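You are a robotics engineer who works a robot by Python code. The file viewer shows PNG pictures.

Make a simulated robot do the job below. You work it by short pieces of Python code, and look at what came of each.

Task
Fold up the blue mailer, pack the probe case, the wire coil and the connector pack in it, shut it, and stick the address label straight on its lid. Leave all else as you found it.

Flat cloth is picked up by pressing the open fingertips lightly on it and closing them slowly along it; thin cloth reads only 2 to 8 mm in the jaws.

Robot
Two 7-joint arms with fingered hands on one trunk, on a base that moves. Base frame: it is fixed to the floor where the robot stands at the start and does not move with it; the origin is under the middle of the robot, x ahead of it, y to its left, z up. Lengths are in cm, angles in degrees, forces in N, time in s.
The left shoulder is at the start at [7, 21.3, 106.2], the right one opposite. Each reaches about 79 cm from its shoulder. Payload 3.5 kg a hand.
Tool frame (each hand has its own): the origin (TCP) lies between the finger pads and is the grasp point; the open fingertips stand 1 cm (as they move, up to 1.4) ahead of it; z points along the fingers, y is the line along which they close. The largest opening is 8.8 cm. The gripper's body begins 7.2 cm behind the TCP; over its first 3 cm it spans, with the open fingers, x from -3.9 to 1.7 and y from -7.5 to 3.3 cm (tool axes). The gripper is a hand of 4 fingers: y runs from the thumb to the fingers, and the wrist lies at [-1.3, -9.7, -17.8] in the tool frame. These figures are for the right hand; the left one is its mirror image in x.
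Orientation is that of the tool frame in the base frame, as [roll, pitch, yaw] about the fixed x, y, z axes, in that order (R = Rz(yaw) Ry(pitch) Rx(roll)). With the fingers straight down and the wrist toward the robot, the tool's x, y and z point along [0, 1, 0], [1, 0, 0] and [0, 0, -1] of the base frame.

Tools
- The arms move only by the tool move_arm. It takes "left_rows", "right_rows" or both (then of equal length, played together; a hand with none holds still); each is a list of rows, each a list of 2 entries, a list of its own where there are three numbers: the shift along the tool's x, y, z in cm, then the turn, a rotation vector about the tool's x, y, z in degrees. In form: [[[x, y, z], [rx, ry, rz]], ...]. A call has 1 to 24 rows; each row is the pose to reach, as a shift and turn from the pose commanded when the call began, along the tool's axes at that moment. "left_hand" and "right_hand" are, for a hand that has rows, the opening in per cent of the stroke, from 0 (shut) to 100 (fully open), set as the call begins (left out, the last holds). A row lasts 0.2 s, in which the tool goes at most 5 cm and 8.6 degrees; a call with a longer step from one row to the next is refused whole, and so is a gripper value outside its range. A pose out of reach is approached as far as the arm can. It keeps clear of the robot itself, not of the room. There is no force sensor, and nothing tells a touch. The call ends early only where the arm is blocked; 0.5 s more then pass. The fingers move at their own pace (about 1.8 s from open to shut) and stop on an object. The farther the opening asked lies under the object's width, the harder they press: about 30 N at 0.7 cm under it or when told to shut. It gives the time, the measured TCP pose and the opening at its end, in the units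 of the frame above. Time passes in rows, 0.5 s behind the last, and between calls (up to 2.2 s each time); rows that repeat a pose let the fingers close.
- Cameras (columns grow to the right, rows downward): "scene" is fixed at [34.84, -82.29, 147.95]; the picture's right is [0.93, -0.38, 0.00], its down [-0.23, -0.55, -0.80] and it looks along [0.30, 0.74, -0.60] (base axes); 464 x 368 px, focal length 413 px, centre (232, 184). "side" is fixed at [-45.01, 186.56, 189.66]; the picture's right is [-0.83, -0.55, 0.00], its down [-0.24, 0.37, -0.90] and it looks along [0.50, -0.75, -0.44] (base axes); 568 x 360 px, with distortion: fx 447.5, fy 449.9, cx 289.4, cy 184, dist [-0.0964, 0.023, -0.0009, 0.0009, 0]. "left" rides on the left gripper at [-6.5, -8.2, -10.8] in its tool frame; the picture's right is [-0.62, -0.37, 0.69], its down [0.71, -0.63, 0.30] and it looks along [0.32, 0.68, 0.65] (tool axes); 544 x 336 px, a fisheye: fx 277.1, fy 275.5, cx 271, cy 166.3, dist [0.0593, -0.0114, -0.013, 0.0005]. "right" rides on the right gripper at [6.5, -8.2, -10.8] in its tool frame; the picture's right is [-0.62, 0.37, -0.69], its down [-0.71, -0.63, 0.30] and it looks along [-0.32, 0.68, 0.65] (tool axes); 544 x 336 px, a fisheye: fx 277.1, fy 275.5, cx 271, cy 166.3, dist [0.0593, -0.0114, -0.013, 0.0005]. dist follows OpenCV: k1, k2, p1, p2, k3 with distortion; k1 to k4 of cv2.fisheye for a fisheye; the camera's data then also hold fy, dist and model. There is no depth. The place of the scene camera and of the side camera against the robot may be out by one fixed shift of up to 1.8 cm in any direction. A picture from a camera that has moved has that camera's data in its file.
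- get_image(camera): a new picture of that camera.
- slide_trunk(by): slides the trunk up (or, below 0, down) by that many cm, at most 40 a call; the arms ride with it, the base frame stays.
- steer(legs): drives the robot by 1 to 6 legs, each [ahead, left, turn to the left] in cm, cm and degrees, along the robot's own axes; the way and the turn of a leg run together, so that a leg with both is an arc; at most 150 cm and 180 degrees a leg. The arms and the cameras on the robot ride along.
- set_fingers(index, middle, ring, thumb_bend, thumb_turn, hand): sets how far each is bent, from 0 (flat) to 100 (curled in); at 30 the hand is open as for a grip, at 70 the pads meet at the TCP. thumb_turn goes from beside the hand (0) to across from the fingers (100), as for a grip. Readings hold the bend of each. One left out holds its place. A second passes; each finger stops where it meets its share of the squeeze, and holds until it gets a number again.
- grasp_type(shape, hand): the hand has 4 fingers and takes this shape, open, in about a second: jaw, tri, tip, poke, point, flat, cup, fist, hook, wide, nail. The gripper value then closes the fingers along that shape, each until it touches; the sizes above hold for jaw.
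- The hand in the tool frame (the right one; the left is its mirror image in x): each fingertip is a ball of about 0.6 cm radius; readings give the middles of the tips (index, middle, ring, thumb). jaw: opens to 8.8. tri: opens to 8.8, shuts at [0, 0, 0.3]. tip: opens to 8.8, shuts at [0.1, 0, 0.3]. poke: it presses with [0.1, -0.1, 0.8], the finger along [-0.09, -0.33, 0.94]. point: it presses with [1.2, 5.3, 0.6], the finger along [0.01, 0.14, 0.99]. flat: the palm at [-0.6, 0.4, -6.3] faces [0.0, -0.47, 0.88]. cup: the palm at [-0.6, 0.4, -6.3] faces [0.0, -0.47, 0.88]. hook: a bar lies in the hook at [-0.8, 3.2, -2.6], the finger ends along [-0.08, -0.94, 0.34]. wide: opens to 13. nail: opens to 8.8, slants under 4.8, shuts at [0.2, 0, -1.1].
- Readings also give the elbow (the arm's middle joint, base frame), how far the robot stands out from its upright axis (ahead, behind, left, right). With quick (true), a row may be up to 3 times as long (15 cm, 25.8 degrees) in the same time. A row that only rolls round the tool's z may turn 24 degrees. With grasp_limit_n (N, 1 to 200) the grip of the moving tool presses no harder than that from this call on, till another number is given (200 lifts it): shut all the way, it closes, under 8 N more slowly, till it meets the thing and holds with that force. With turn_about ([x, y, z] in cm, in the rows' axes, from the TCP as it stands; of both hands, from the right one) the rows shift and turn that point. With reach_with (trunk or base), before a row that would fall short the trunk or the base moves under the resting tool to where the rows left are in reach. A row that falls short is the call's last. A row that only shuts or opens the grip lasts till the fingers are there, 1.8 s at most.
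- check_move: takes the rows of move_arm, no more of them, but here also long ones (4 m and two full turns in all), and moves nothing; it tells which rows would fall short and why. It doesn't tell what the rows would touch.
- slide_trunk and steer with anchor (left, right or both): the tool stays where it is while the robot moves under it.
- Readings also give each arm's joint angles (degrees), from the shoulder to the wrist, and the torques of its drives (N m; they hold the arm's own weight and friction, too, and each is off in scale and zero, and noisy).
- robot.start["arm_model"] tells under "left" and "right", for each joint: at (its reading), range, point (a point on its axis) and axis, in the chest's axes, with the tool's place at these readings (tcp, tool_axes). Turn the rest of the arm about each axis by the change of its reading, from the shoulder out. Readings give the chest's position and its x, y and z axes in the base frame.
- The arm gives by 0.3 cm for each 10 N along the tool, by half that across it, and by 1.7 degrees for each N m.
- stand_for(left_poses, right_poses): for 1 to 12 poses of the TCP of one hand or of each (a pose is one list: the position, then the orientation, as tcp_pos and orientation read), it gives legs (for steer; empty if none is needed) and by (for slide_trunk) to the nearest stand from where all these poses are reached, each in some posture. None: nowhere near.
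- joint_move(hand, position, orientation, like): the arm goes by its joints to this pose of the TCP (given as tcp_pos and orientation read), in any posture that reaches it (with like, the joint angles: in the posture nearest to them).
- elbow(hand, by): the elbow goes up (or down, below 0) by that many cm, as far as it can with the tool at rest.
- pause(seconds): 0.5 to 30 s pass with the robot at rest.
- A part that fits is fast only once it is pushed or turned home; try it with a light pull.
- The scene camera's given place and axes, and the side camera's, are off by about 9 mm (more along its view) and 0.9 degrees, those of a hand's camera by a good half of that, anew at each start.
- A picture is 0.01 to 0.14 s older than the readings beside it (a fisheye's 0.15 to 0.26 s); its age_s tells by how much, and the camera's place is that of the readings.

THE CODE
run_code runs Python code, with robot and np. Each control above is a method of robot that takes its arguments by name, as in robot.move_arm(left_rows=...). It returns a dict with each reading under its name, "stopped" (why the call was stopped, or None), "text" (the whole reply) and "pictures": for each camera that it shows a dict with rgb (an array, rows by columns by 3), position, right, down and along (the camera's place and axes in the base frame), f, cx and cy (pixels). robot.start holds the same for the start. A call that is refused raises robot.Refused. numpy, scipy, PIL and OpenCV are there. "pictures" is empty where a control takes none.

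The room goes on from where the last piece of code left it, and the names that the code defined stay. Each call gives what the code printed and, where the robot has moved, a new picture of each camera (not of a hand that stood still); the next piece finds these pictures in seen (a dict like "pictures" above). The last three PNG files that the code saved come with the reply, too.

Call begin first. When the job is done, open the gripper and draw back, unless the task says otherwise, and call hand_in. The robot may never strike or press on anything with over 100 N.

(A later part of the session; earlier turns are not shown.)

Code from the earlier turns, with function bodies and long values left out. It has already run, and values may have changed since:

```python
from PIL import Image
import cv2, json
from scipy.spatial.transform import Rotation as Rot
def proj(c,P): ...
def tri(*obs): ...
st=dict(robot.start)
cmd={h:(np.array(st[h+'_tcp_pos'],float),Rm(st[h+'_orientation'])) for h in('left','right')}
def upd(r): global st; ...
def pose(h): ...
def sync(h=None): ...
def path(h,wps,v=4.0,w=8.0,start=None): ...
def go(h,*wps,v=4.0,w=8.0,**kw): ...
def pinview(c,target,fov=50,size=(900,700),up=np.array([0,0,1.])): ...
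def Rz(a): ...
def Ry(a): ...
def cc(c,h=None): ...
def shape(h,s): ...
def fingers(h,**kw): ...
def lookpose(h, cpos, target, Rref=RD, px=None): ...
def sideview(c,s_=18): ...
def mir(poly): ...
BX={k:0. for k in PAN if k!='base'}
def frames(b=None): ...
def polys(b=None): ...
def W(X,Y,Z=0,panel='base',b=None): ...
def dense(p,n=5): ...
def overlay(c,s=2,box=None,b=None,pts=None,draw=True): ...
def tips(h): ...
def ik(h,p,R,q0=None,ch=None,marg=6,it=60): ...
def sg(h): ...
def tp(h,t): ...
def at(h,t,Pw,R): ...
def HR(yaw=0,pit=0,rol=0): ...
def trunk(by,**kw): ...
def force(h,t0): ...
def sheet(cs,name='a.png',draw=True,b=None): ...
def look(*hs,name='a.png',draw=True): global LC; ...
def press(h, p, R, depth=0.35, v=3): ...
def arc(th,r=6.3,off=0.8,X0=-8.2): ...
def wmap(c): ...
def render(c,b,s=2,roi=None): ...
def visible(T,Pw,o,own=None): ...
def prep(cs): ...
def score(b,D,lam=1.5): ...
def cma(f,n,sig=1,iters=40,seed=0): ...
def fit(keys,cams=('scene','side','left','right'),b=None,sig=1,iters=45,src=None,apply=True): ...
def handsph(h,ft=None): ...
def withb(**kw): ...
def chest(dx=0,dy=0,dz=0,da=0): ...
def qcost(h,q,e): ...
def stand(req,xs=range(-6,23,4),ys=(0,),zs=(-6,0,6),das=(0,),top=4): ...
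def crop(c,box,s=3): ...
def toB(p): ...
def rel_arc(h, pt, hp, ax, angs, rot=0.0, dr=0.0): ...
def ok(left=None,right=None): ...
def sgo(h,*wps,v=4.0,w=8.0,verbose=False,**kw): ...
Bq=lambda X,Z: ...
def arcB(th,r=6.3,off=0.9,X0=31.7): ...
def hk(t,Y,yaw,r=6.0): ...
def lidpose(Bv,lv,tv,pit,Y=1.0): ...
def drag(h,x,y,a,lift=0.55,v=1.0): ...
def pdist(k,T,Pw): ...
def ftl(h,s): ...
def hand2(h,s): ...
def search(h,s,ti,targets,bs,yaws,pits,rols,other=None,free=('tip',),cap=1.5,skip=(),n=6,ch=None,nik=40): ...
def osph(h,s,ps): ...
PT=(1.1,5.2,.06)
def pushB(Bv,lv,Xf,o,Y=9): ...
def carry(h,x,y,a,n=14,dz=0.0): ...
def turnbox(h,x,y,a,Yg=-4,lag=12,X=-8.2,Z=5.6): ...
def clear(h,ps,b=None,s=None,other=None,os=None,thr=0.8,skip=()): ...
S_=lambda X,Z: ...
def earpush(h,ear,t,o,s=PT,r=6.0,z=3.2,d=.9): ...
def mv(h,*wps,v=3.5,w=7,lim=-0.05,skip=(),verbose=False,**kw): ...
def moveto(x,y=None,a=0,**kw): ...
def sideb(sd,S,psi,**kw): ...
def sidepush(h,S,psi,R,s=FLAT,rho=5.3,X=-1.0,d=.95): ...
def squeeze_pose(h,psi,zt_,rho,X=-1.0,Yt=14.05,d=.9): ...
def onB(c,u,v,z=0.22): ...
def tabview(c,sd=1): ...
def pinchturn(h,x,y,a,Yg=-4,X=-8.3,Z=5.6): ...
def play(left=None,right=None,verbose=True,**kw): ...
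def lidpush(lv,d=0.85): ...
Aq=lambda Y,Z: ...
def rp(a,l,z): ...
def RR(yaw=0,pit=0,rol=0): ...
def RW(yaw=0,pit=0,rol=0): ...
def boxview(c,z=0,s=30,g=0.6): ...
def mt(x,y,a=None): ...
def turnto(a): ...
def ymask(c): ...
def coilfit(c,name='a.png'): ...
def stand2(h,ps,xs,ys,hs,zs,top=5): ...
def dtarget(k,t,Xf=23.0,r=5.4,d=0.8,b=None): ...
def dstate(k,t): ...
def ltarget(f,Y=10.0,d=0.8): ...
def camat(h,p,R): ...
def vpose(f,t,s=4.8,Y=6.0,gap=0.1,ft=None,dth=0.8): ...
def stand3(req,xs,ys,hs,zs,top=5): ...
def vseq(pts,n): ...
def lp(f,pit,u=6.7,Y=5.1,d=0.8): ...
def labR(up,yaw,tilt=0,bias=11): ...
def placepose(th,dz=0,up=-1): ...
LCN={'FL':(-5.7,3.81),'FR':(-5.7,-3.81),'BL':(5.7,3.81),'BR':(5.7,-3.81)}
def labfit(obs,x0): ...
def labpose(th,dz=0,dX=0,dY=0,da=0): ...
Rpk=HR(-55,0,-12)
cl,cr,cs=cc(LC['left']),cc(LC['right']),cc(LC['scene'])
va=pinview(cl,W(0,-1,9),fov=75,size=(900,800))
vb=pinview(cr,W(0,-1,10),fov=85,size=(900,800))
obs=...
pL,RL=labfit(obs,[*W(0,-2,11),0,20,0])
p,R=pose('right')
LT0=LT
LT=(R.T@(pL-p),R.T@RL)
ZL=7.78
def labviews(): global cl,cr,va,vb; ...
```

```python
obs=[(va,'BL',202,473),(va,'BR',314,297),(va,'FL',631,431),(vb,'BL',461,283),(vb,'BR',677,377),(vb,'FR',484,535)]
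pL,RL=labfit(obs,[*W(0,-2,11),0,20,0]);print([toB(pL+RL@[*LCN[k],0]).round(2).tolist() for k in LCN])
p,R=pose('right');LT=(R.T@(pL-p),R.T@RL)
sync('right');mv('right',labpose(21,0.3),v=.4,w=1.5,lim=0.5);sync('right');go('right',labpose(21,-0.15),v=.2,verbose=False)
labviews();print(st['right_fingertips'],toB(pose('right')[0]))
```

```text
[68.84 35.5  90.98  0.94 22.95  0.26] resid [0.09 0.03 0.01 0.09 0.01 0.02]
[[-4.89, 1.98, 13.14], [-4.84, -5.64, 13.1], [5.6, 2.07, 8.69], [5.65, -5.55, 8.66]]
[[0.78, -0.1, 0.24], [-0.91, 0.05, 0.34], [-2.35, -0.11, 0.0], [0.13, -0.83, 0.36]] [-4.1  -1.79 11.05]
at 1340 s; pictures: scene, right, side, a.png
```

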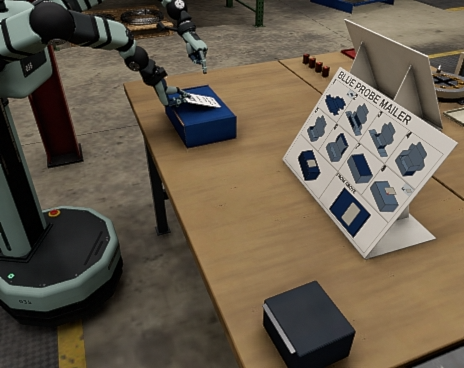

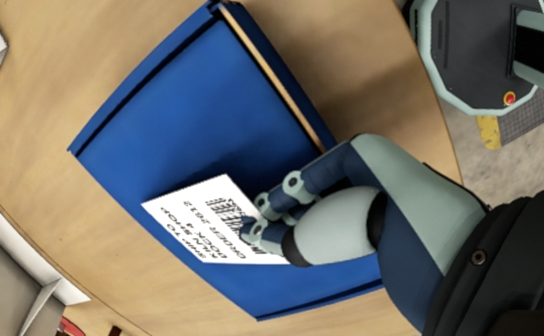

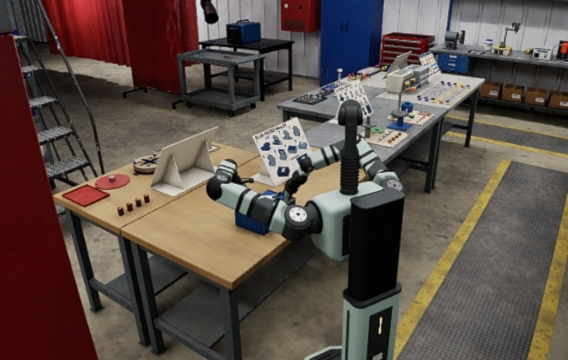

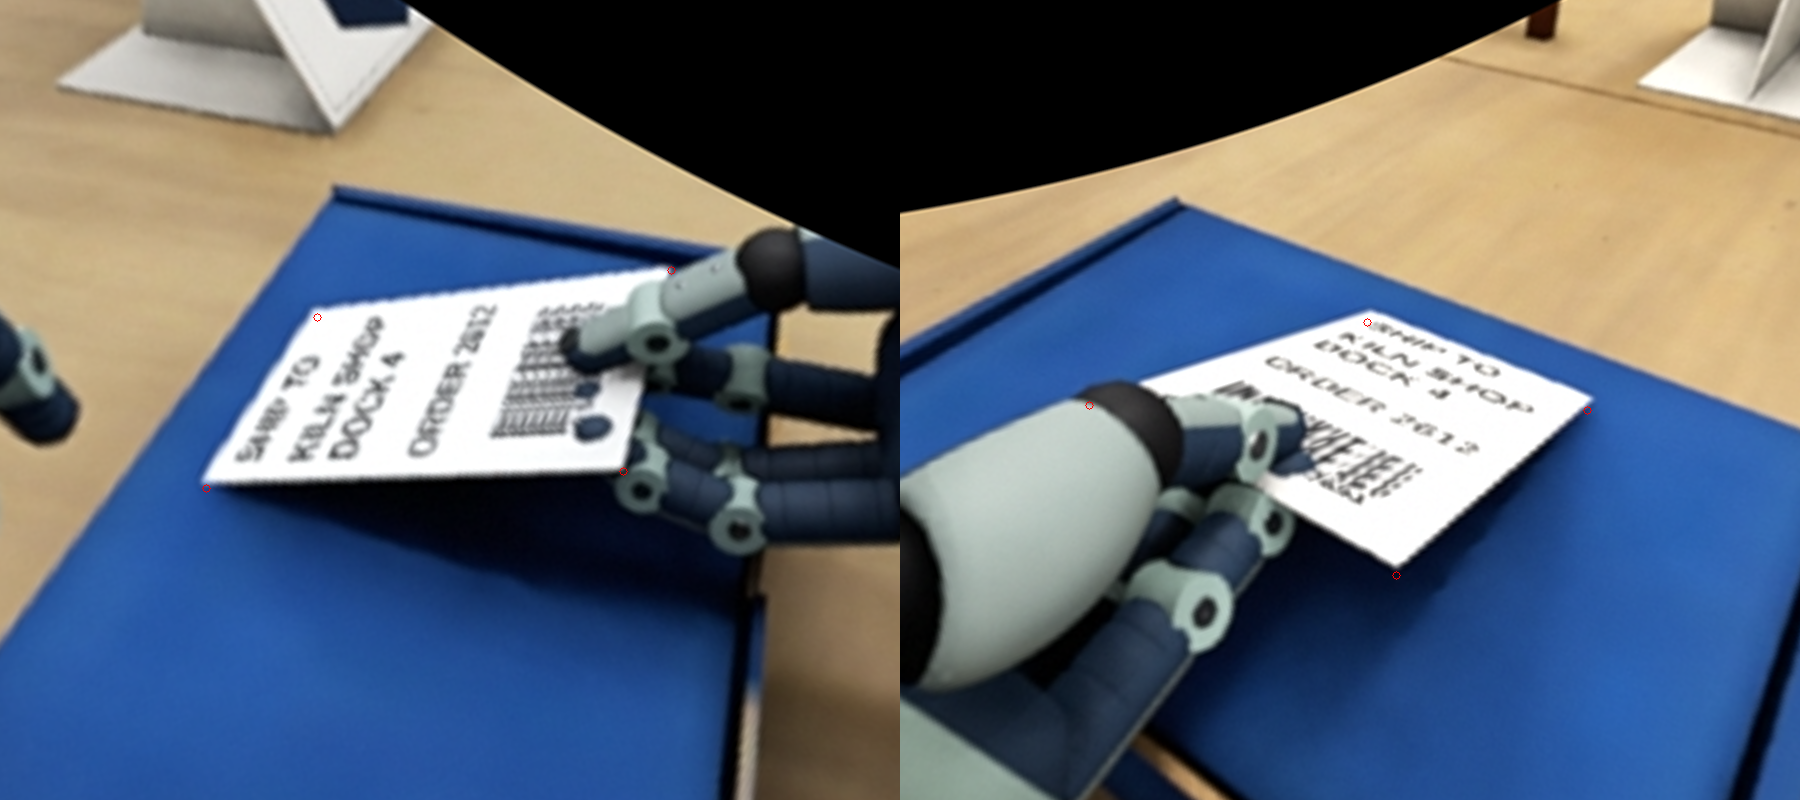

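```python
obs=[(va,'BL',202,484),(va,'BR',312,308),(va,'FL',624,472),(va,'FR',672,266),(vb,'BL',469,309),(vb,'BR',694,398),(vb,'FR',496,568)]
pL,RL=labfit(obs,[*W(0,-2,10),0,20,0]);print([toB(pL+RL@[*LCN[k],0]).round(2).tolist() for k in LCN])
PTl=np.array(st['left_fingertips'][0]);print(PTl)
def lfin(d,s=4.7,R=Rpk): return (pL+RL@[s,0,0.68+d]-R@PTl,R)
print(clear('left',lfin(0),None,None,thr=1.5))
mv('left',lfin(3),v=2,lim=0.3);sync('left');go('left',lfin(0.8),v=.8,verbose=False);sync('left');go('left',lfin(0.5),v=.3,verbose=False)
print((tips('left')[0]-pL)@RL)
Image.fromarray(boxview(cr,7.9,s=35,g=.9)).save('b.png')
labviews()
```

```text
[68.96 35.29 89.99  0.58 19.6  -0.62] resid [0.1  0.03 0.02 0.03 0.11 0.09 0.01]
[[-4.89, 1.81, 11.78], [-4.84, -5.81, 11.86], [5.85, 1.83, 7.96], [5.9, -5.79, 8.03]]
[-1.19  5.25 -0.08]
lid/tip0:0.5@0
[ 4.51 -0.06  1.06]
at 1344 s; pictures: scene, left, side, b.png, a.png
```

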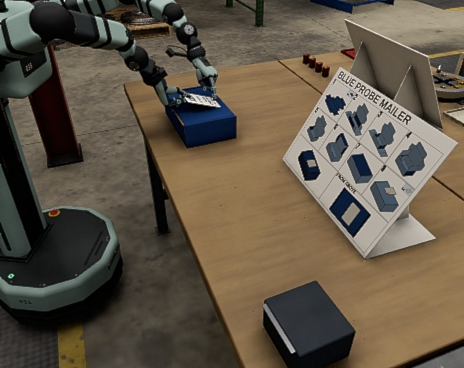

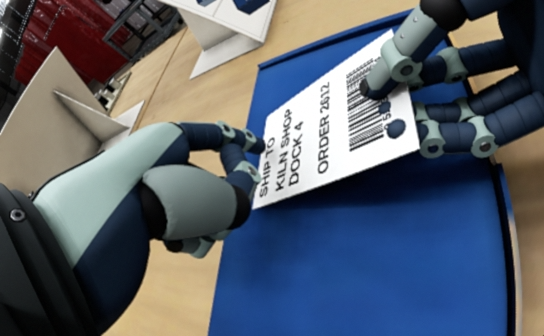

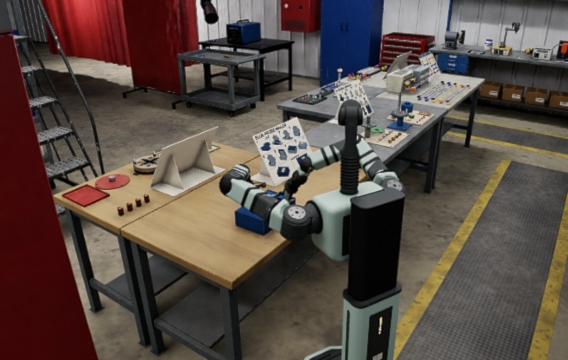

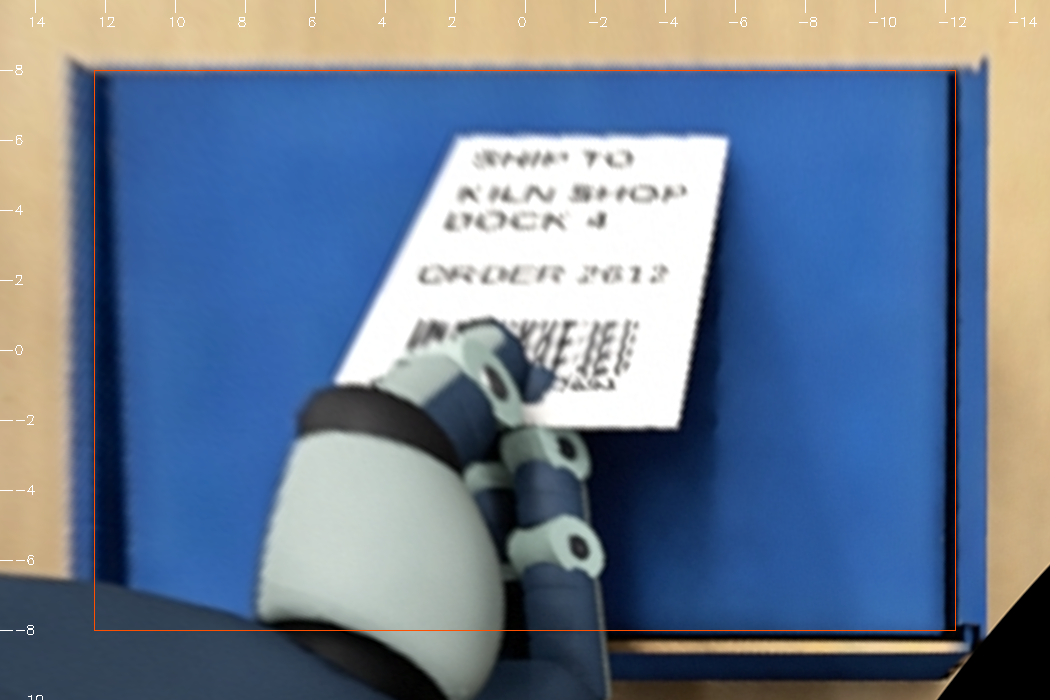

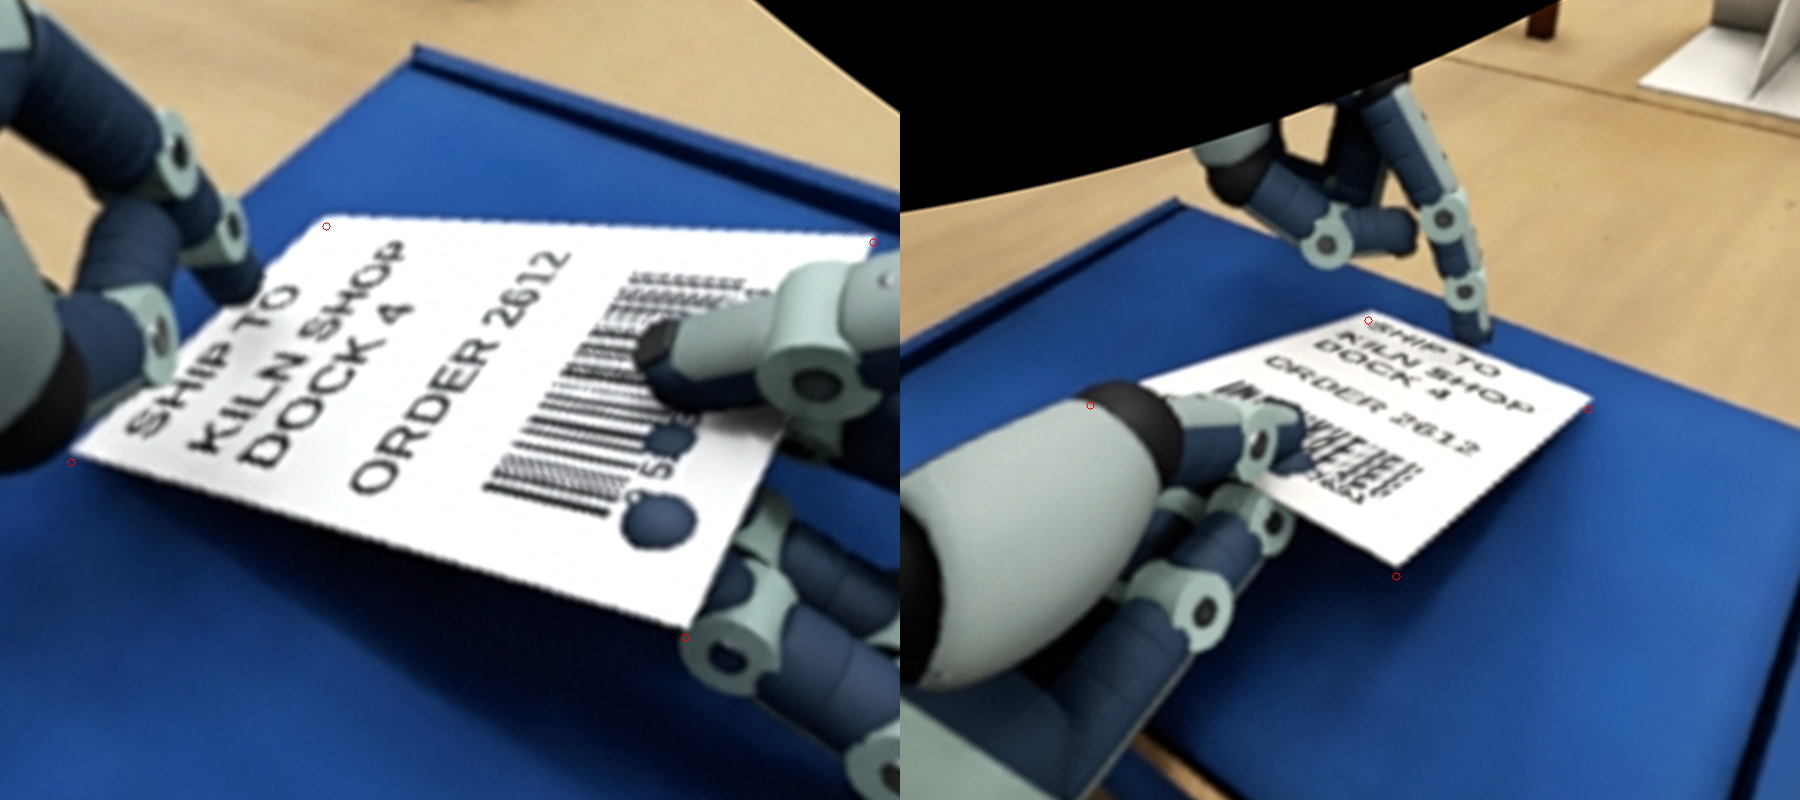

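```python
sync('left');go('left',lfin(0.4,s=4.3),v=.3,verbose=False)
t0=np.mean([np.array(upd(robot.pause(seconds=0.5))['left_joint torques']) for _ in range(2)],0)
for d in (0.15,0.0,-0.12,-0.22):
    go('left',lfin(d,s=4.3),v=.15,verbose=False)
    print(d,((tips('left')[0]-pL)@RL).round(2),(pose('left')[0]-cmd['left'][0]).round(2),force('left',t0))
labviews()
```

```text
0.15 [ 4.18 -0.06  0.89] [-0.08 -0.06  0.06] [-0.24  1.31  0.9 ]
0.0 [ 4.16 -0.09  0.83] [-0.07 -0.09  0.15] [-0.02  0.6   0.7 ]
-0.12 [ 4.32 -0.01  0.55] [ 0.02 -0.01 -0.05] [-0.52  1.04  1.56]
-0.22 [ 4.27 -0.    0.59] [ 0.   -0.01  0.1 ] [ 0.25 -0.95  0.67]
at 1349 s; pictures: scene, left, side, a.png
```

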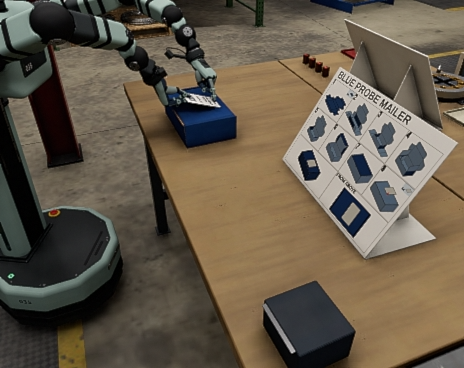

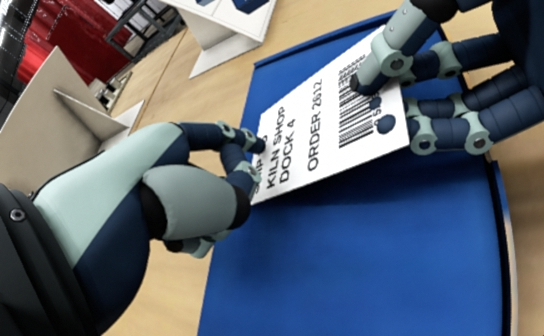

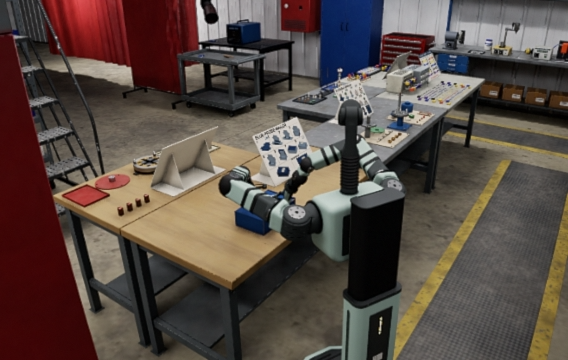

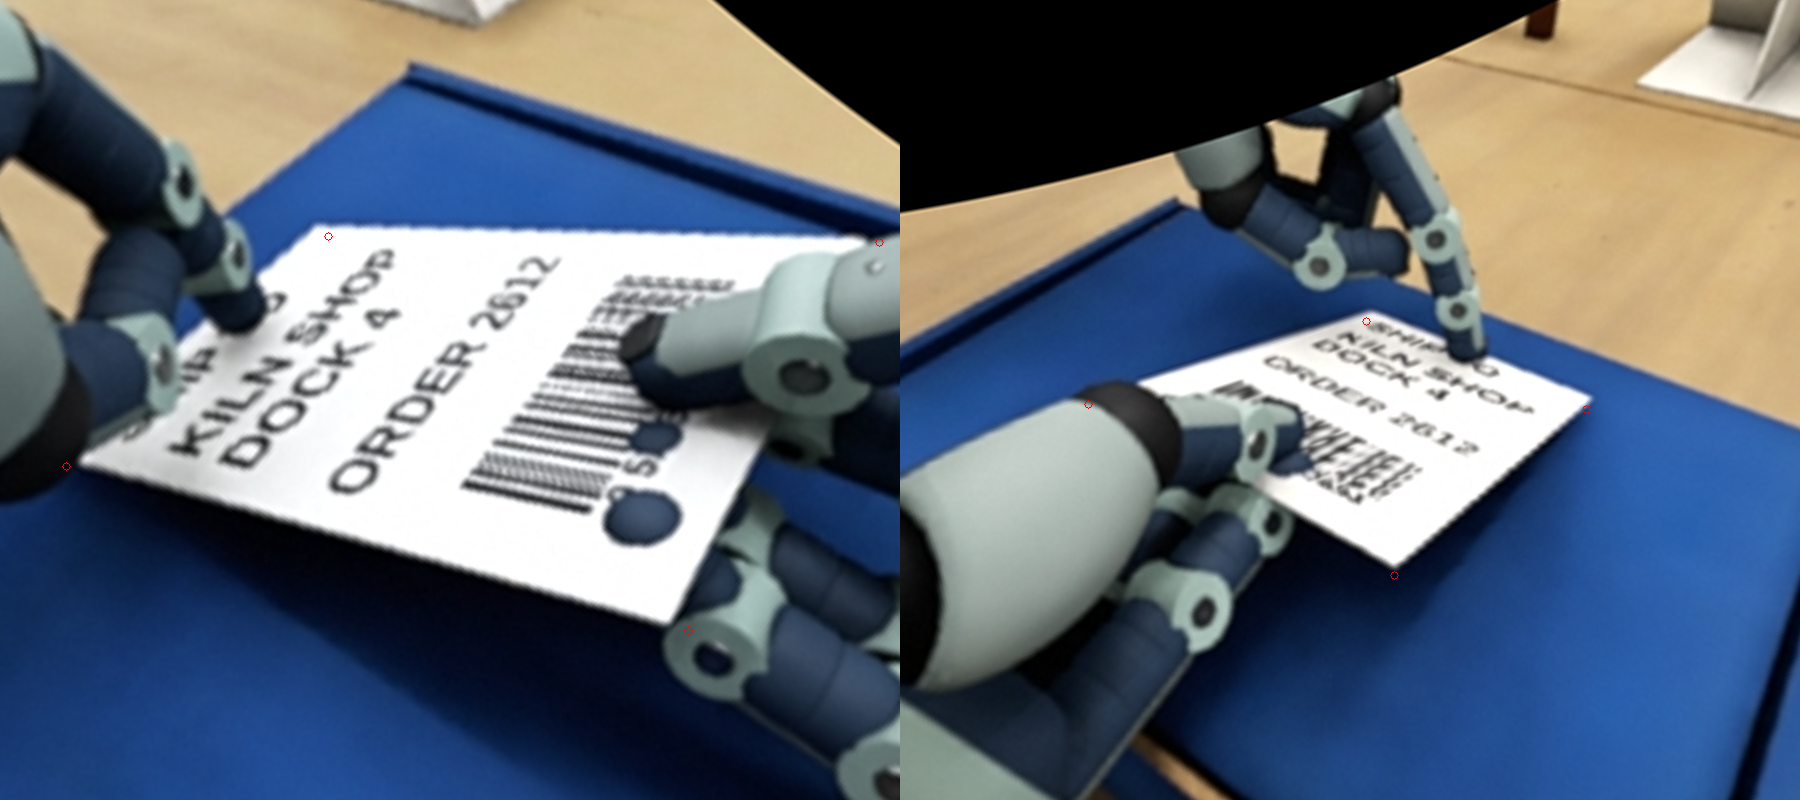

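```python
go('left',lfin(-0.38,s=4.3),v=.15,verbose=False)
print(((tips('left')[0]-pL)@RL).round(2),(pose('left')[0]-cmd['left'][0]).round(2),force('left',t0))
print(st['right_bend'])
fingers('right',thumb_bend=45)
print(st['right_bend'],st['right_fingertips'])
labviews()
```

```text
[4.4  0.02 0.54] [0.17 0.02 0.16] [-0.05 -0.32  2.41]
[71.0, 72.0, 72.0, 70.0, 100.0]
[72.0, 72.0, 72.0, 50.0, 100.0] [[0.56, -0.37, 0.19], [-0.91, 0.05, 0.34], [-2.32, -0.09, -0.17], [-0.25, -3.59, 0.28]]
at 1351 s; pictures: scene, right, side, a.png
```

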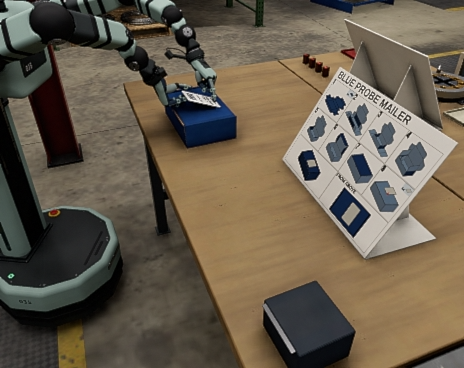

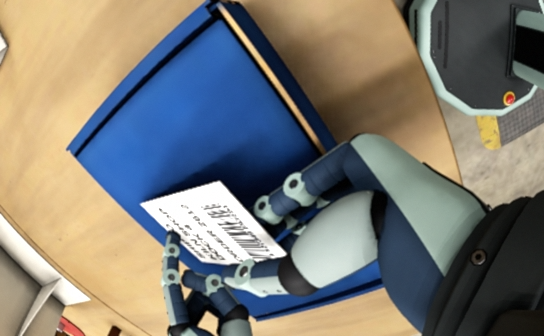

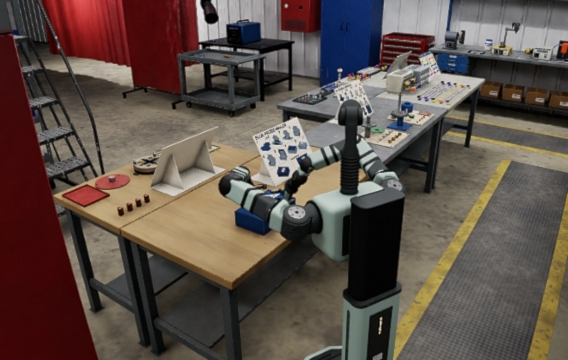

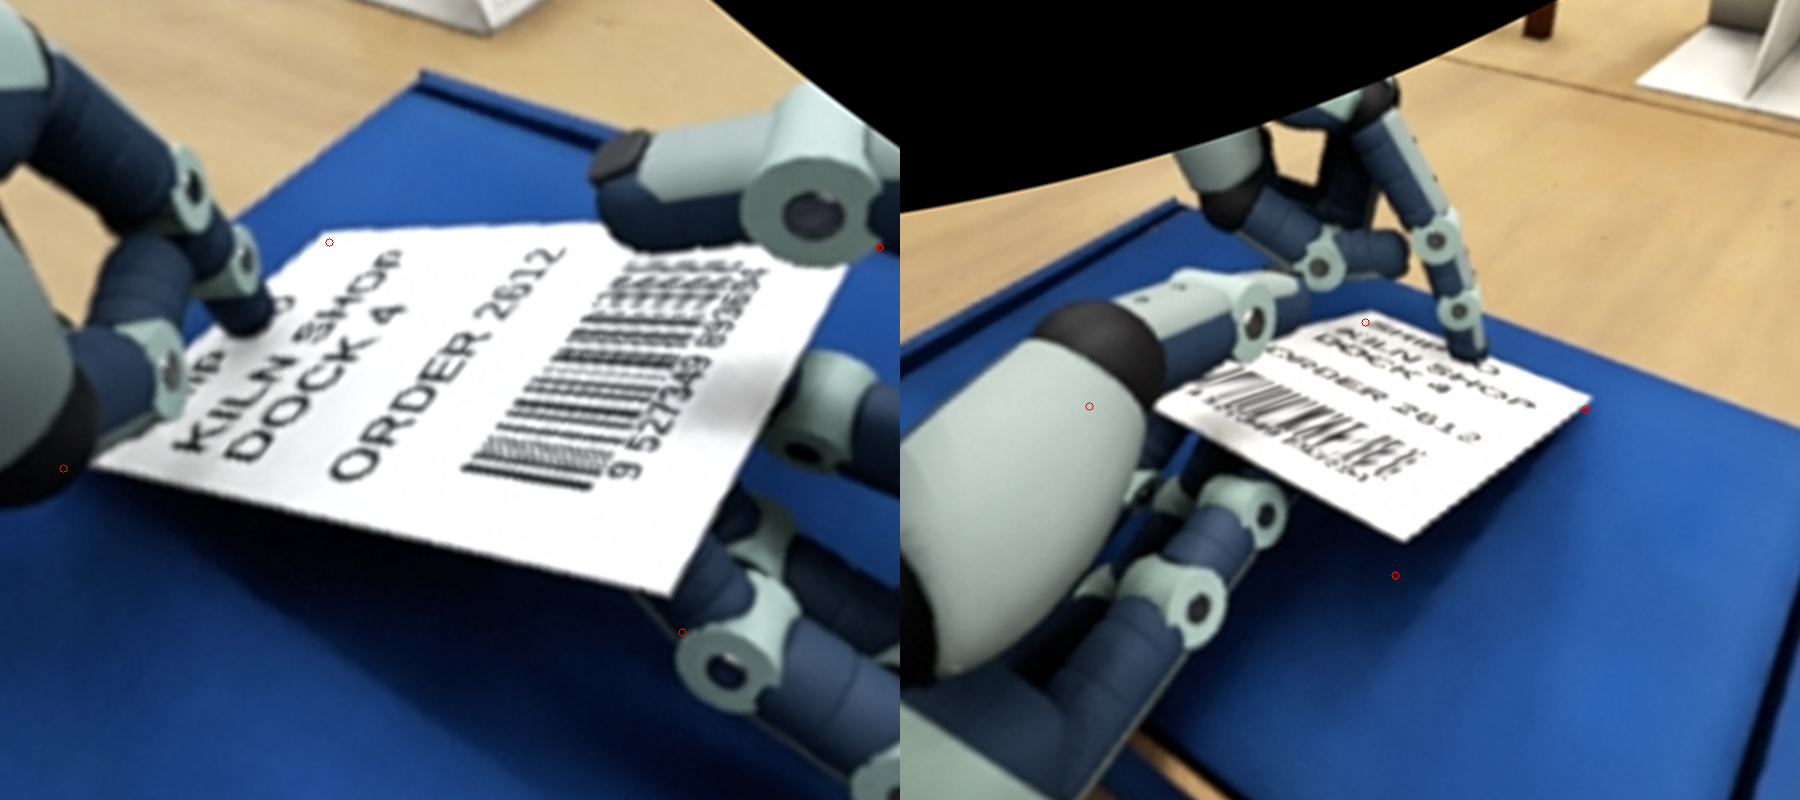

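```python
xb=Rz(BX['a'])@np.array([1.,0,0])
pr,Rr_=cmd['right'];pl_,Rl_=cmd['left']
rs=[(pr-xb*d+[0,0,0.1*d],Rr_) for d in np.linspace(0.3,4.2,14)]
ls=[(pl_-[0,0,0.12*min(1,(i+1)/6)],Rl_) for i in range(14)]
play(left=ls,right=rs)
labviews()
Image.fromarray(np.hstack([boxview(cl,7.9,s=28,g=.9),boxview(cr,7.9,s=28,g=.9)])).save('b.png')
```

```text
t=1354.8 stop=None
 left: [70.87 40.39 88.38] [179.8  12.2  35.5] w=2.13 err=[-0.14  0.11 -0.01] rot=[-0.28  0.05  0.19]
 right: [60.22 35.58 91.62] [-108.     1.1  -85.9] w=2.05 err=[0.12 0.14 0.08] rot=[-0.05  0.13  0.15]
at 1355 s; pictures: scene, right, side, a.png, b.png
```

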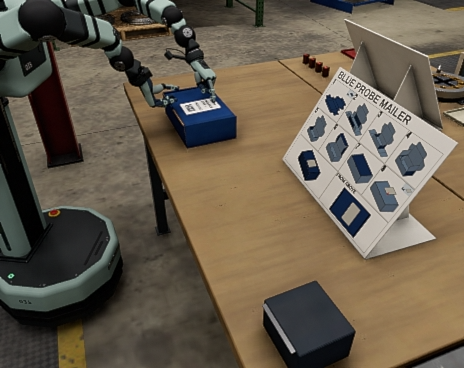

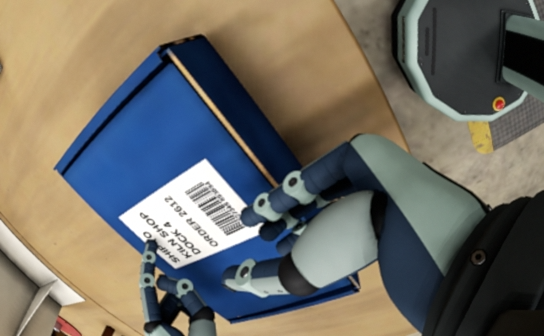

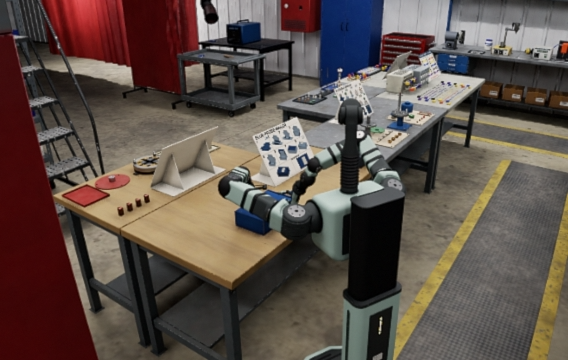

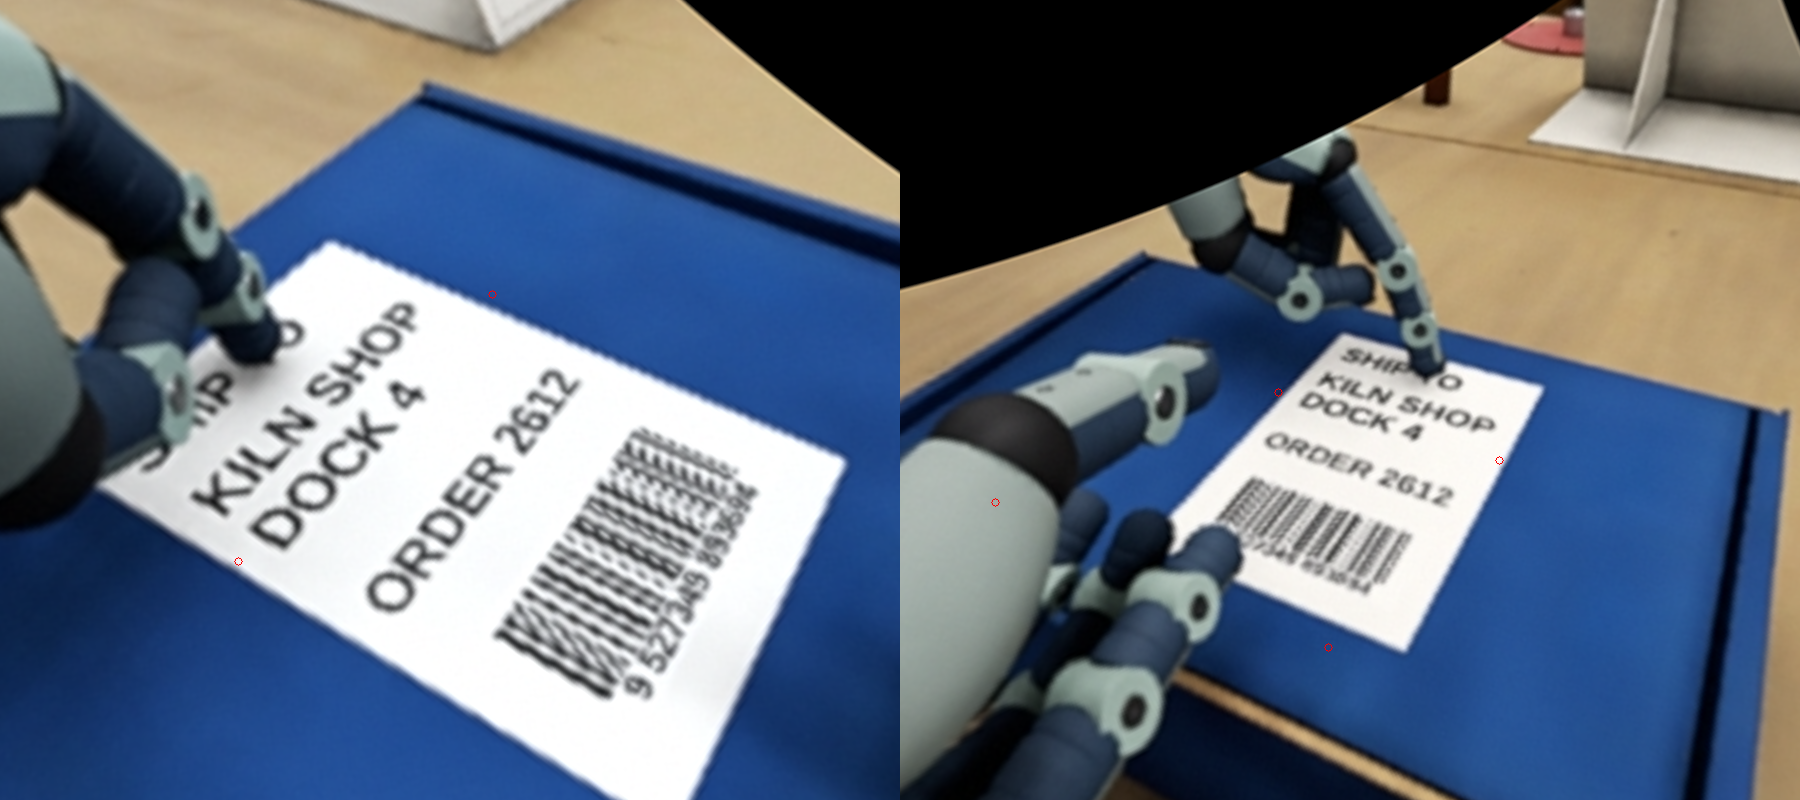

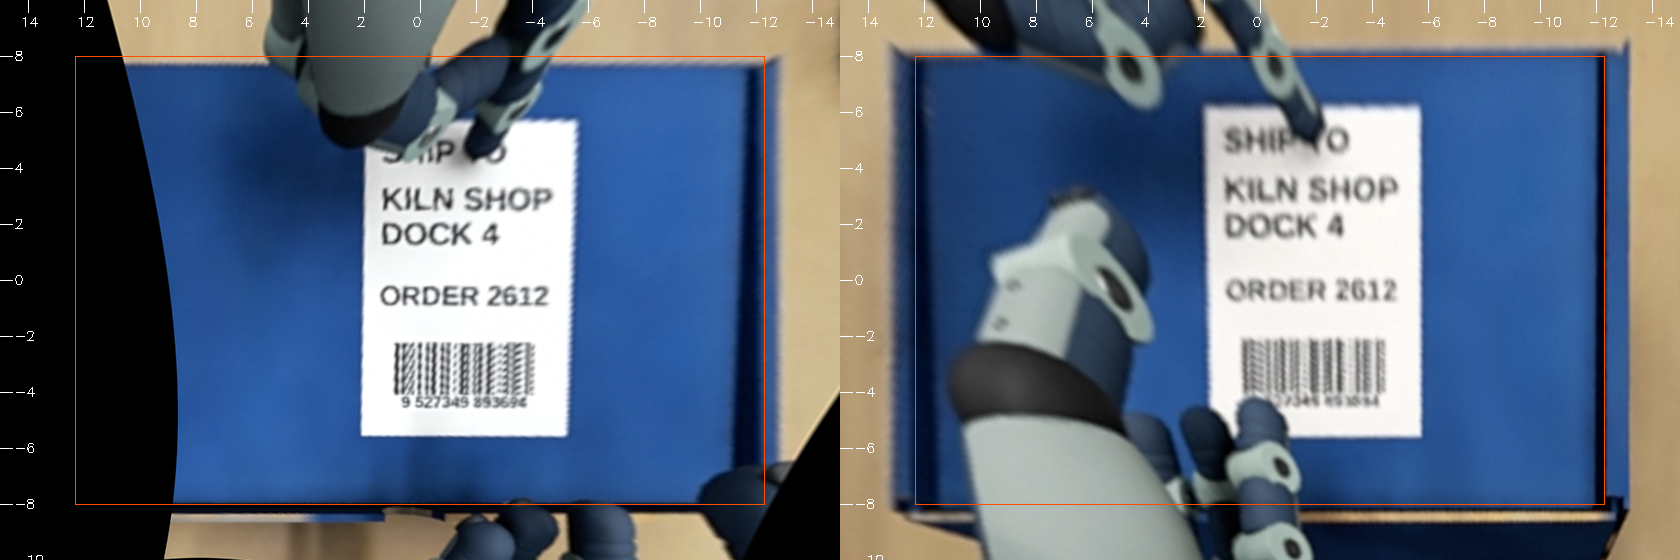

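```python
go('left',(cmd['left'][0]+[0,0,1.5],None),v=.6,verbose=False)
mv('right',(cmd['right'][0]+[-5,-2,3],None),v=2,lim=0.3)
def lpress(X,Y,depth,hold=5):
    top=W(X,Y,8.5);P_=lambda dz:(top+[0,0,dz]-Rpk@PTl,Rpk)
    go('left',P_(1.3),v=2,verbose=False);sync('left');go('left',P_(0.6),v=.5,verbose=False)
    t0=np.array(st['left_joint torques'])
    play(left=path('left',[P_(-depth)],.3)+[P_(-depth)]*hold,verbose=False)
    print((X,Y),'tip',toB(tips('left')[0]).round(2),'F',force('left',t0).round(1),st['left_fingertips'][0])
    return P_
P_=lpress(0.2,-2,0.5)
labviews()
```

```text
(0.2, -2) tip [ 0.36 -2.15  8.35] F [-1.4  1.2  3.7] [-1.32, 5.33, -0.04]
at 1362 s; pictures: scene, right, left, side, a.png
```

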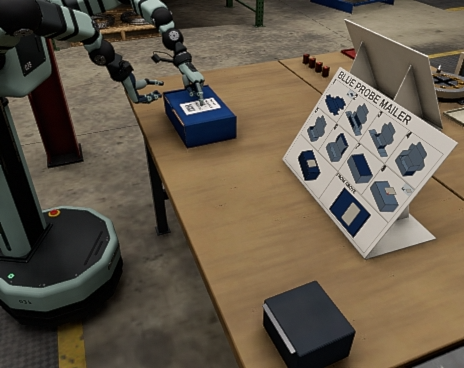

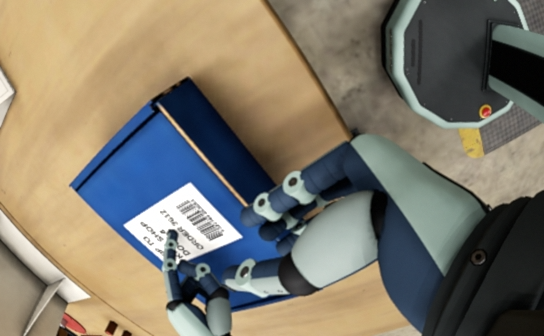

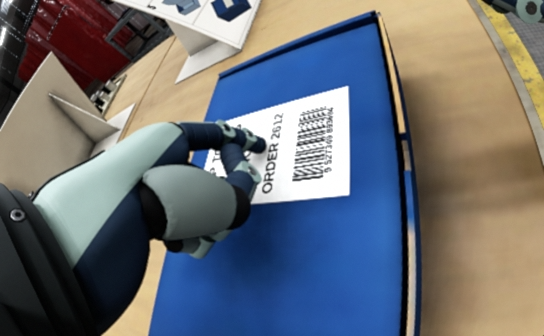

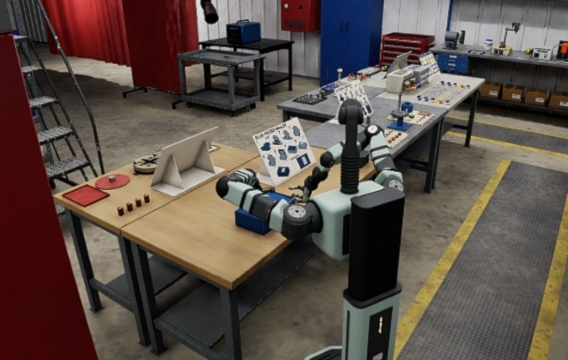

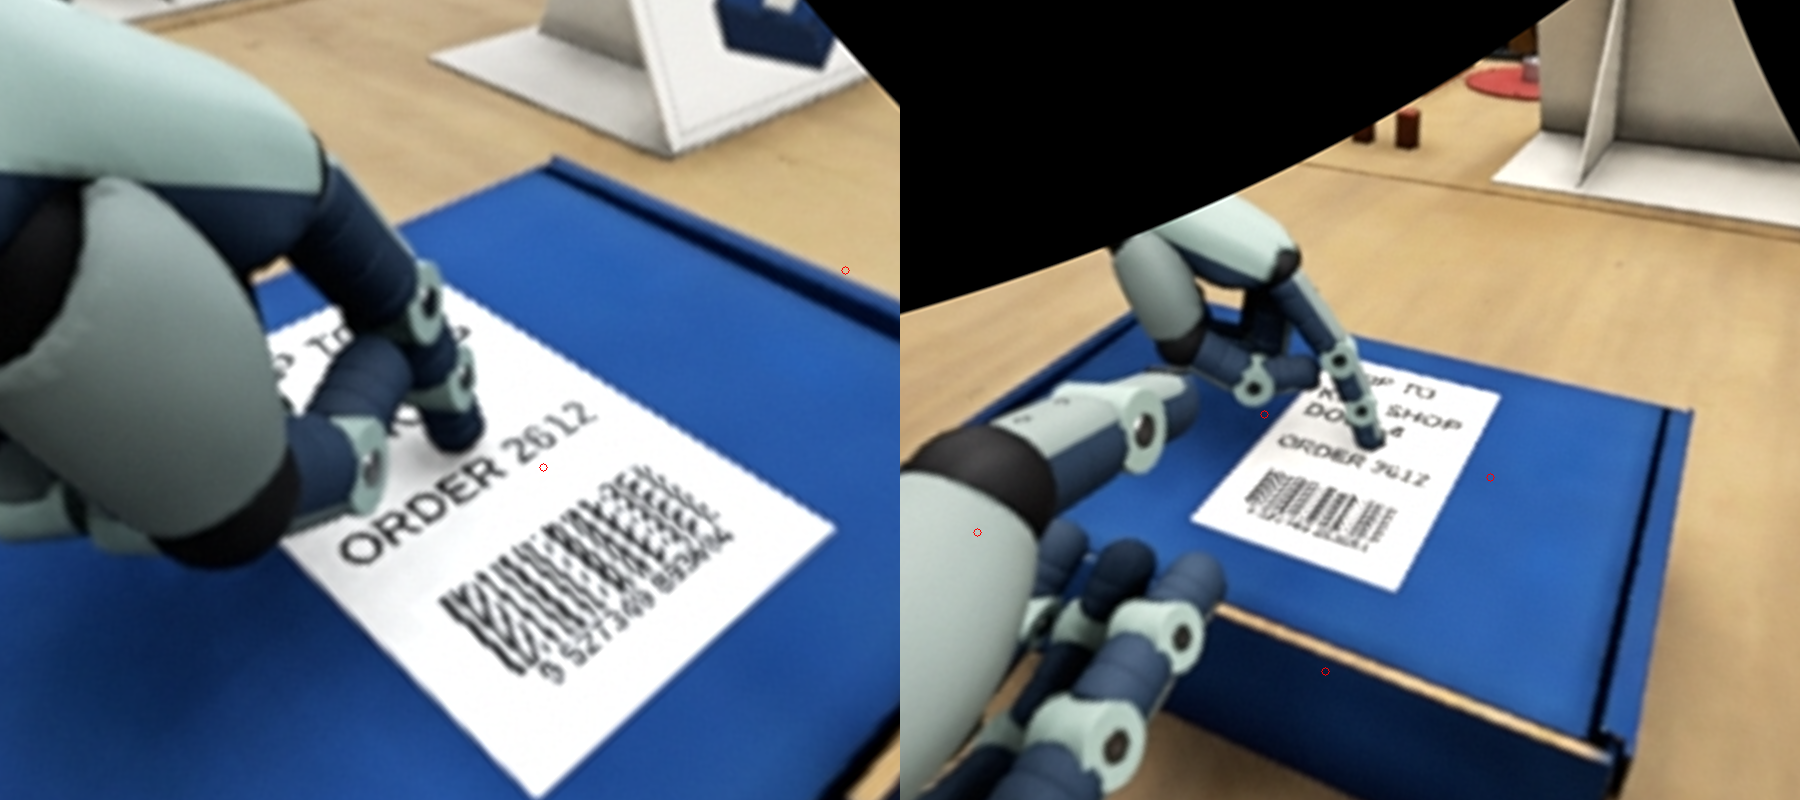

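```python
go('left',P_(0.6),v=.5,verbose=False)
t0=np.array(st['left_joint torques'])
for d in (0.5,0.75,1.0,1.2):
    play(left=path('left',[P_(-d)],.25)+[P_(-d)]*4,verbose=False)
    F=force('left',t0);print(d,'tip',toB(tips('left')[0]).round(2),'F',F.round(1),st['left_fingertips'][0])
    if F[2]>12: break
labviews()
```

```text
0.5 tip [ 0.5  -2.27  8.27] F [-0.7 -0.6  3.6] [-1.26, 5.38, -0.01]
0.75 tip [ 0.62 -2.15  8.35] F [-1.4  0.6  6.5] [-1.26, 5.38, -0.01]
1.0 tip [ 0.53 -2.33  8.34] F [-1.7  1.2  8.6] [-1.42, 5.34, 0.02]
1.2 tip [ 0.69 -2.3   8.1 ] F [-2.6  2.1 10.5] [-1.41, 5.46, 0.05]
at 1369 s; pictures: scene, side, a.png
```

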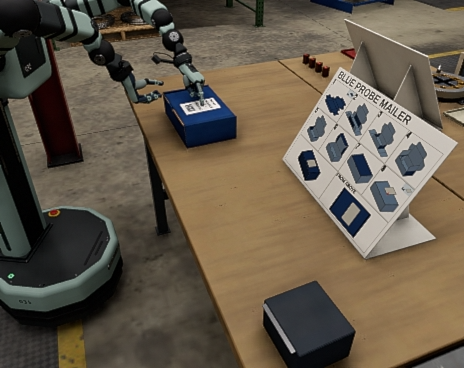

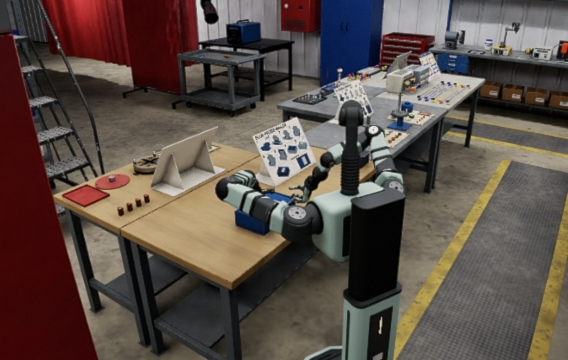

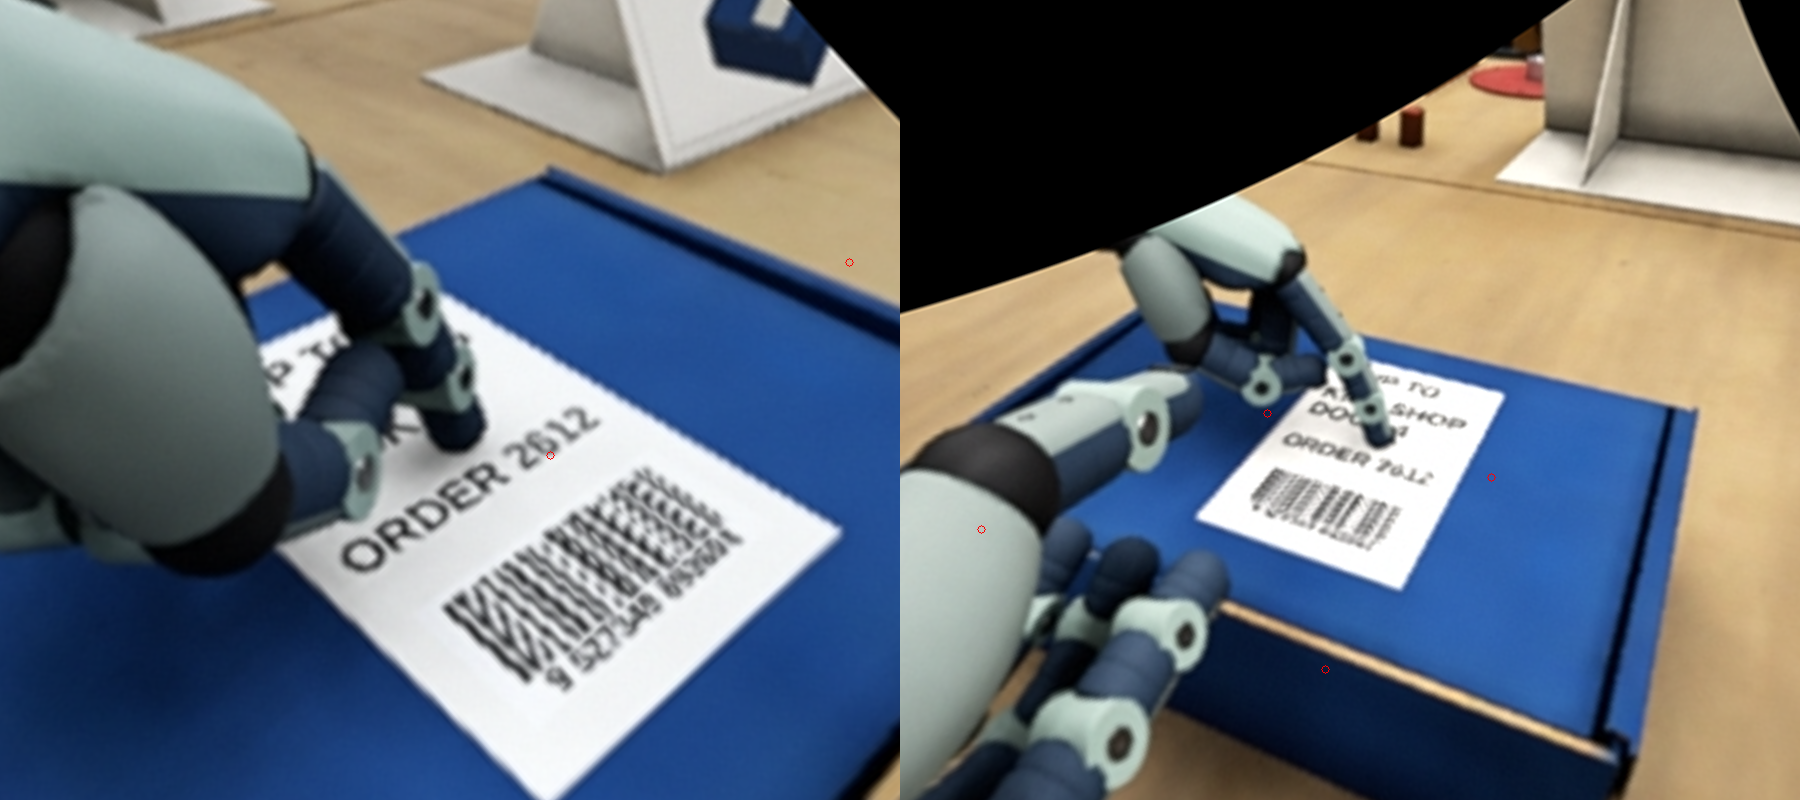

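```python
go('left',P_(1.3),v=.6,verbose=False)
for X,Y in [(4.5,0.5),(4.5,-2),(4.5,-4.5),(0.2,-4.6),(-4.2,-4.5),(-4.2,-2),(-4.2,0.5),(0.2,0.6)]:
    P_=lpress(X,Y,1.15,hold=5)
    go('left',P_(1.3),v=.7,verbose=False)
go('left',P_(4),v=1.5,verbose=False)
look();cl,cr=cc(LC['left']),cc(LC['right'])
fit('x y a lid',sig=0.4)
Image.fromarray(np.hstack([boxview(cl,7.8,s=28,g=.9),boxview(cr,7.8,s=28,g=.9)])).save('b.png')
```

```text
(4.5, 0.5) tip [4.57 0.43 8.33] F [-1.4  0.2  8.5] [-1.42, 5.34, -0.04]
(4.5, -2) tip [ 5.04 -2.49  8.34] F [-2.9  2.7  9.6] [-1.58, 5.57, -0.07]
(4.5, -4.5) tip [ 4.89 -4.9   8.44] F [-1.8 -0.7  8. ] [-1.6, 5.48, -0.1]
(0.2, -4.6) tip [ 0.75 -5.09  8.38] F [-1.8 -0.9  7.8] [-1.56, 5.45, -0.14]
(-4.2, -4.5) tip [-3.94 -4.9   8.07] F [-2.4  2.3  8.5] [-1.43, 5.37, 0.02]
(-4.2, -2) tip [-3.88 -2.66  8.13] F [-1.7  0.2  7.4] [-1.52, 5.39, -0.14]
(-4.2, 0.5) tip [-4.01 -0.16  8.24] F [-3.7  2.2 10.6] [-1.57, 5.37, -0.11]
(0.2, 0.6) tip [0.46 0.26 8.17] F [-3.2  2.2 10.5] [-1.62, 5.45, -0.12]
{'x': 68.5, 'y': 37.3, 'a': 0.6, 'lid': 90.9} 12079
at 1416 s; pictures: scene, left, side, b.png
```

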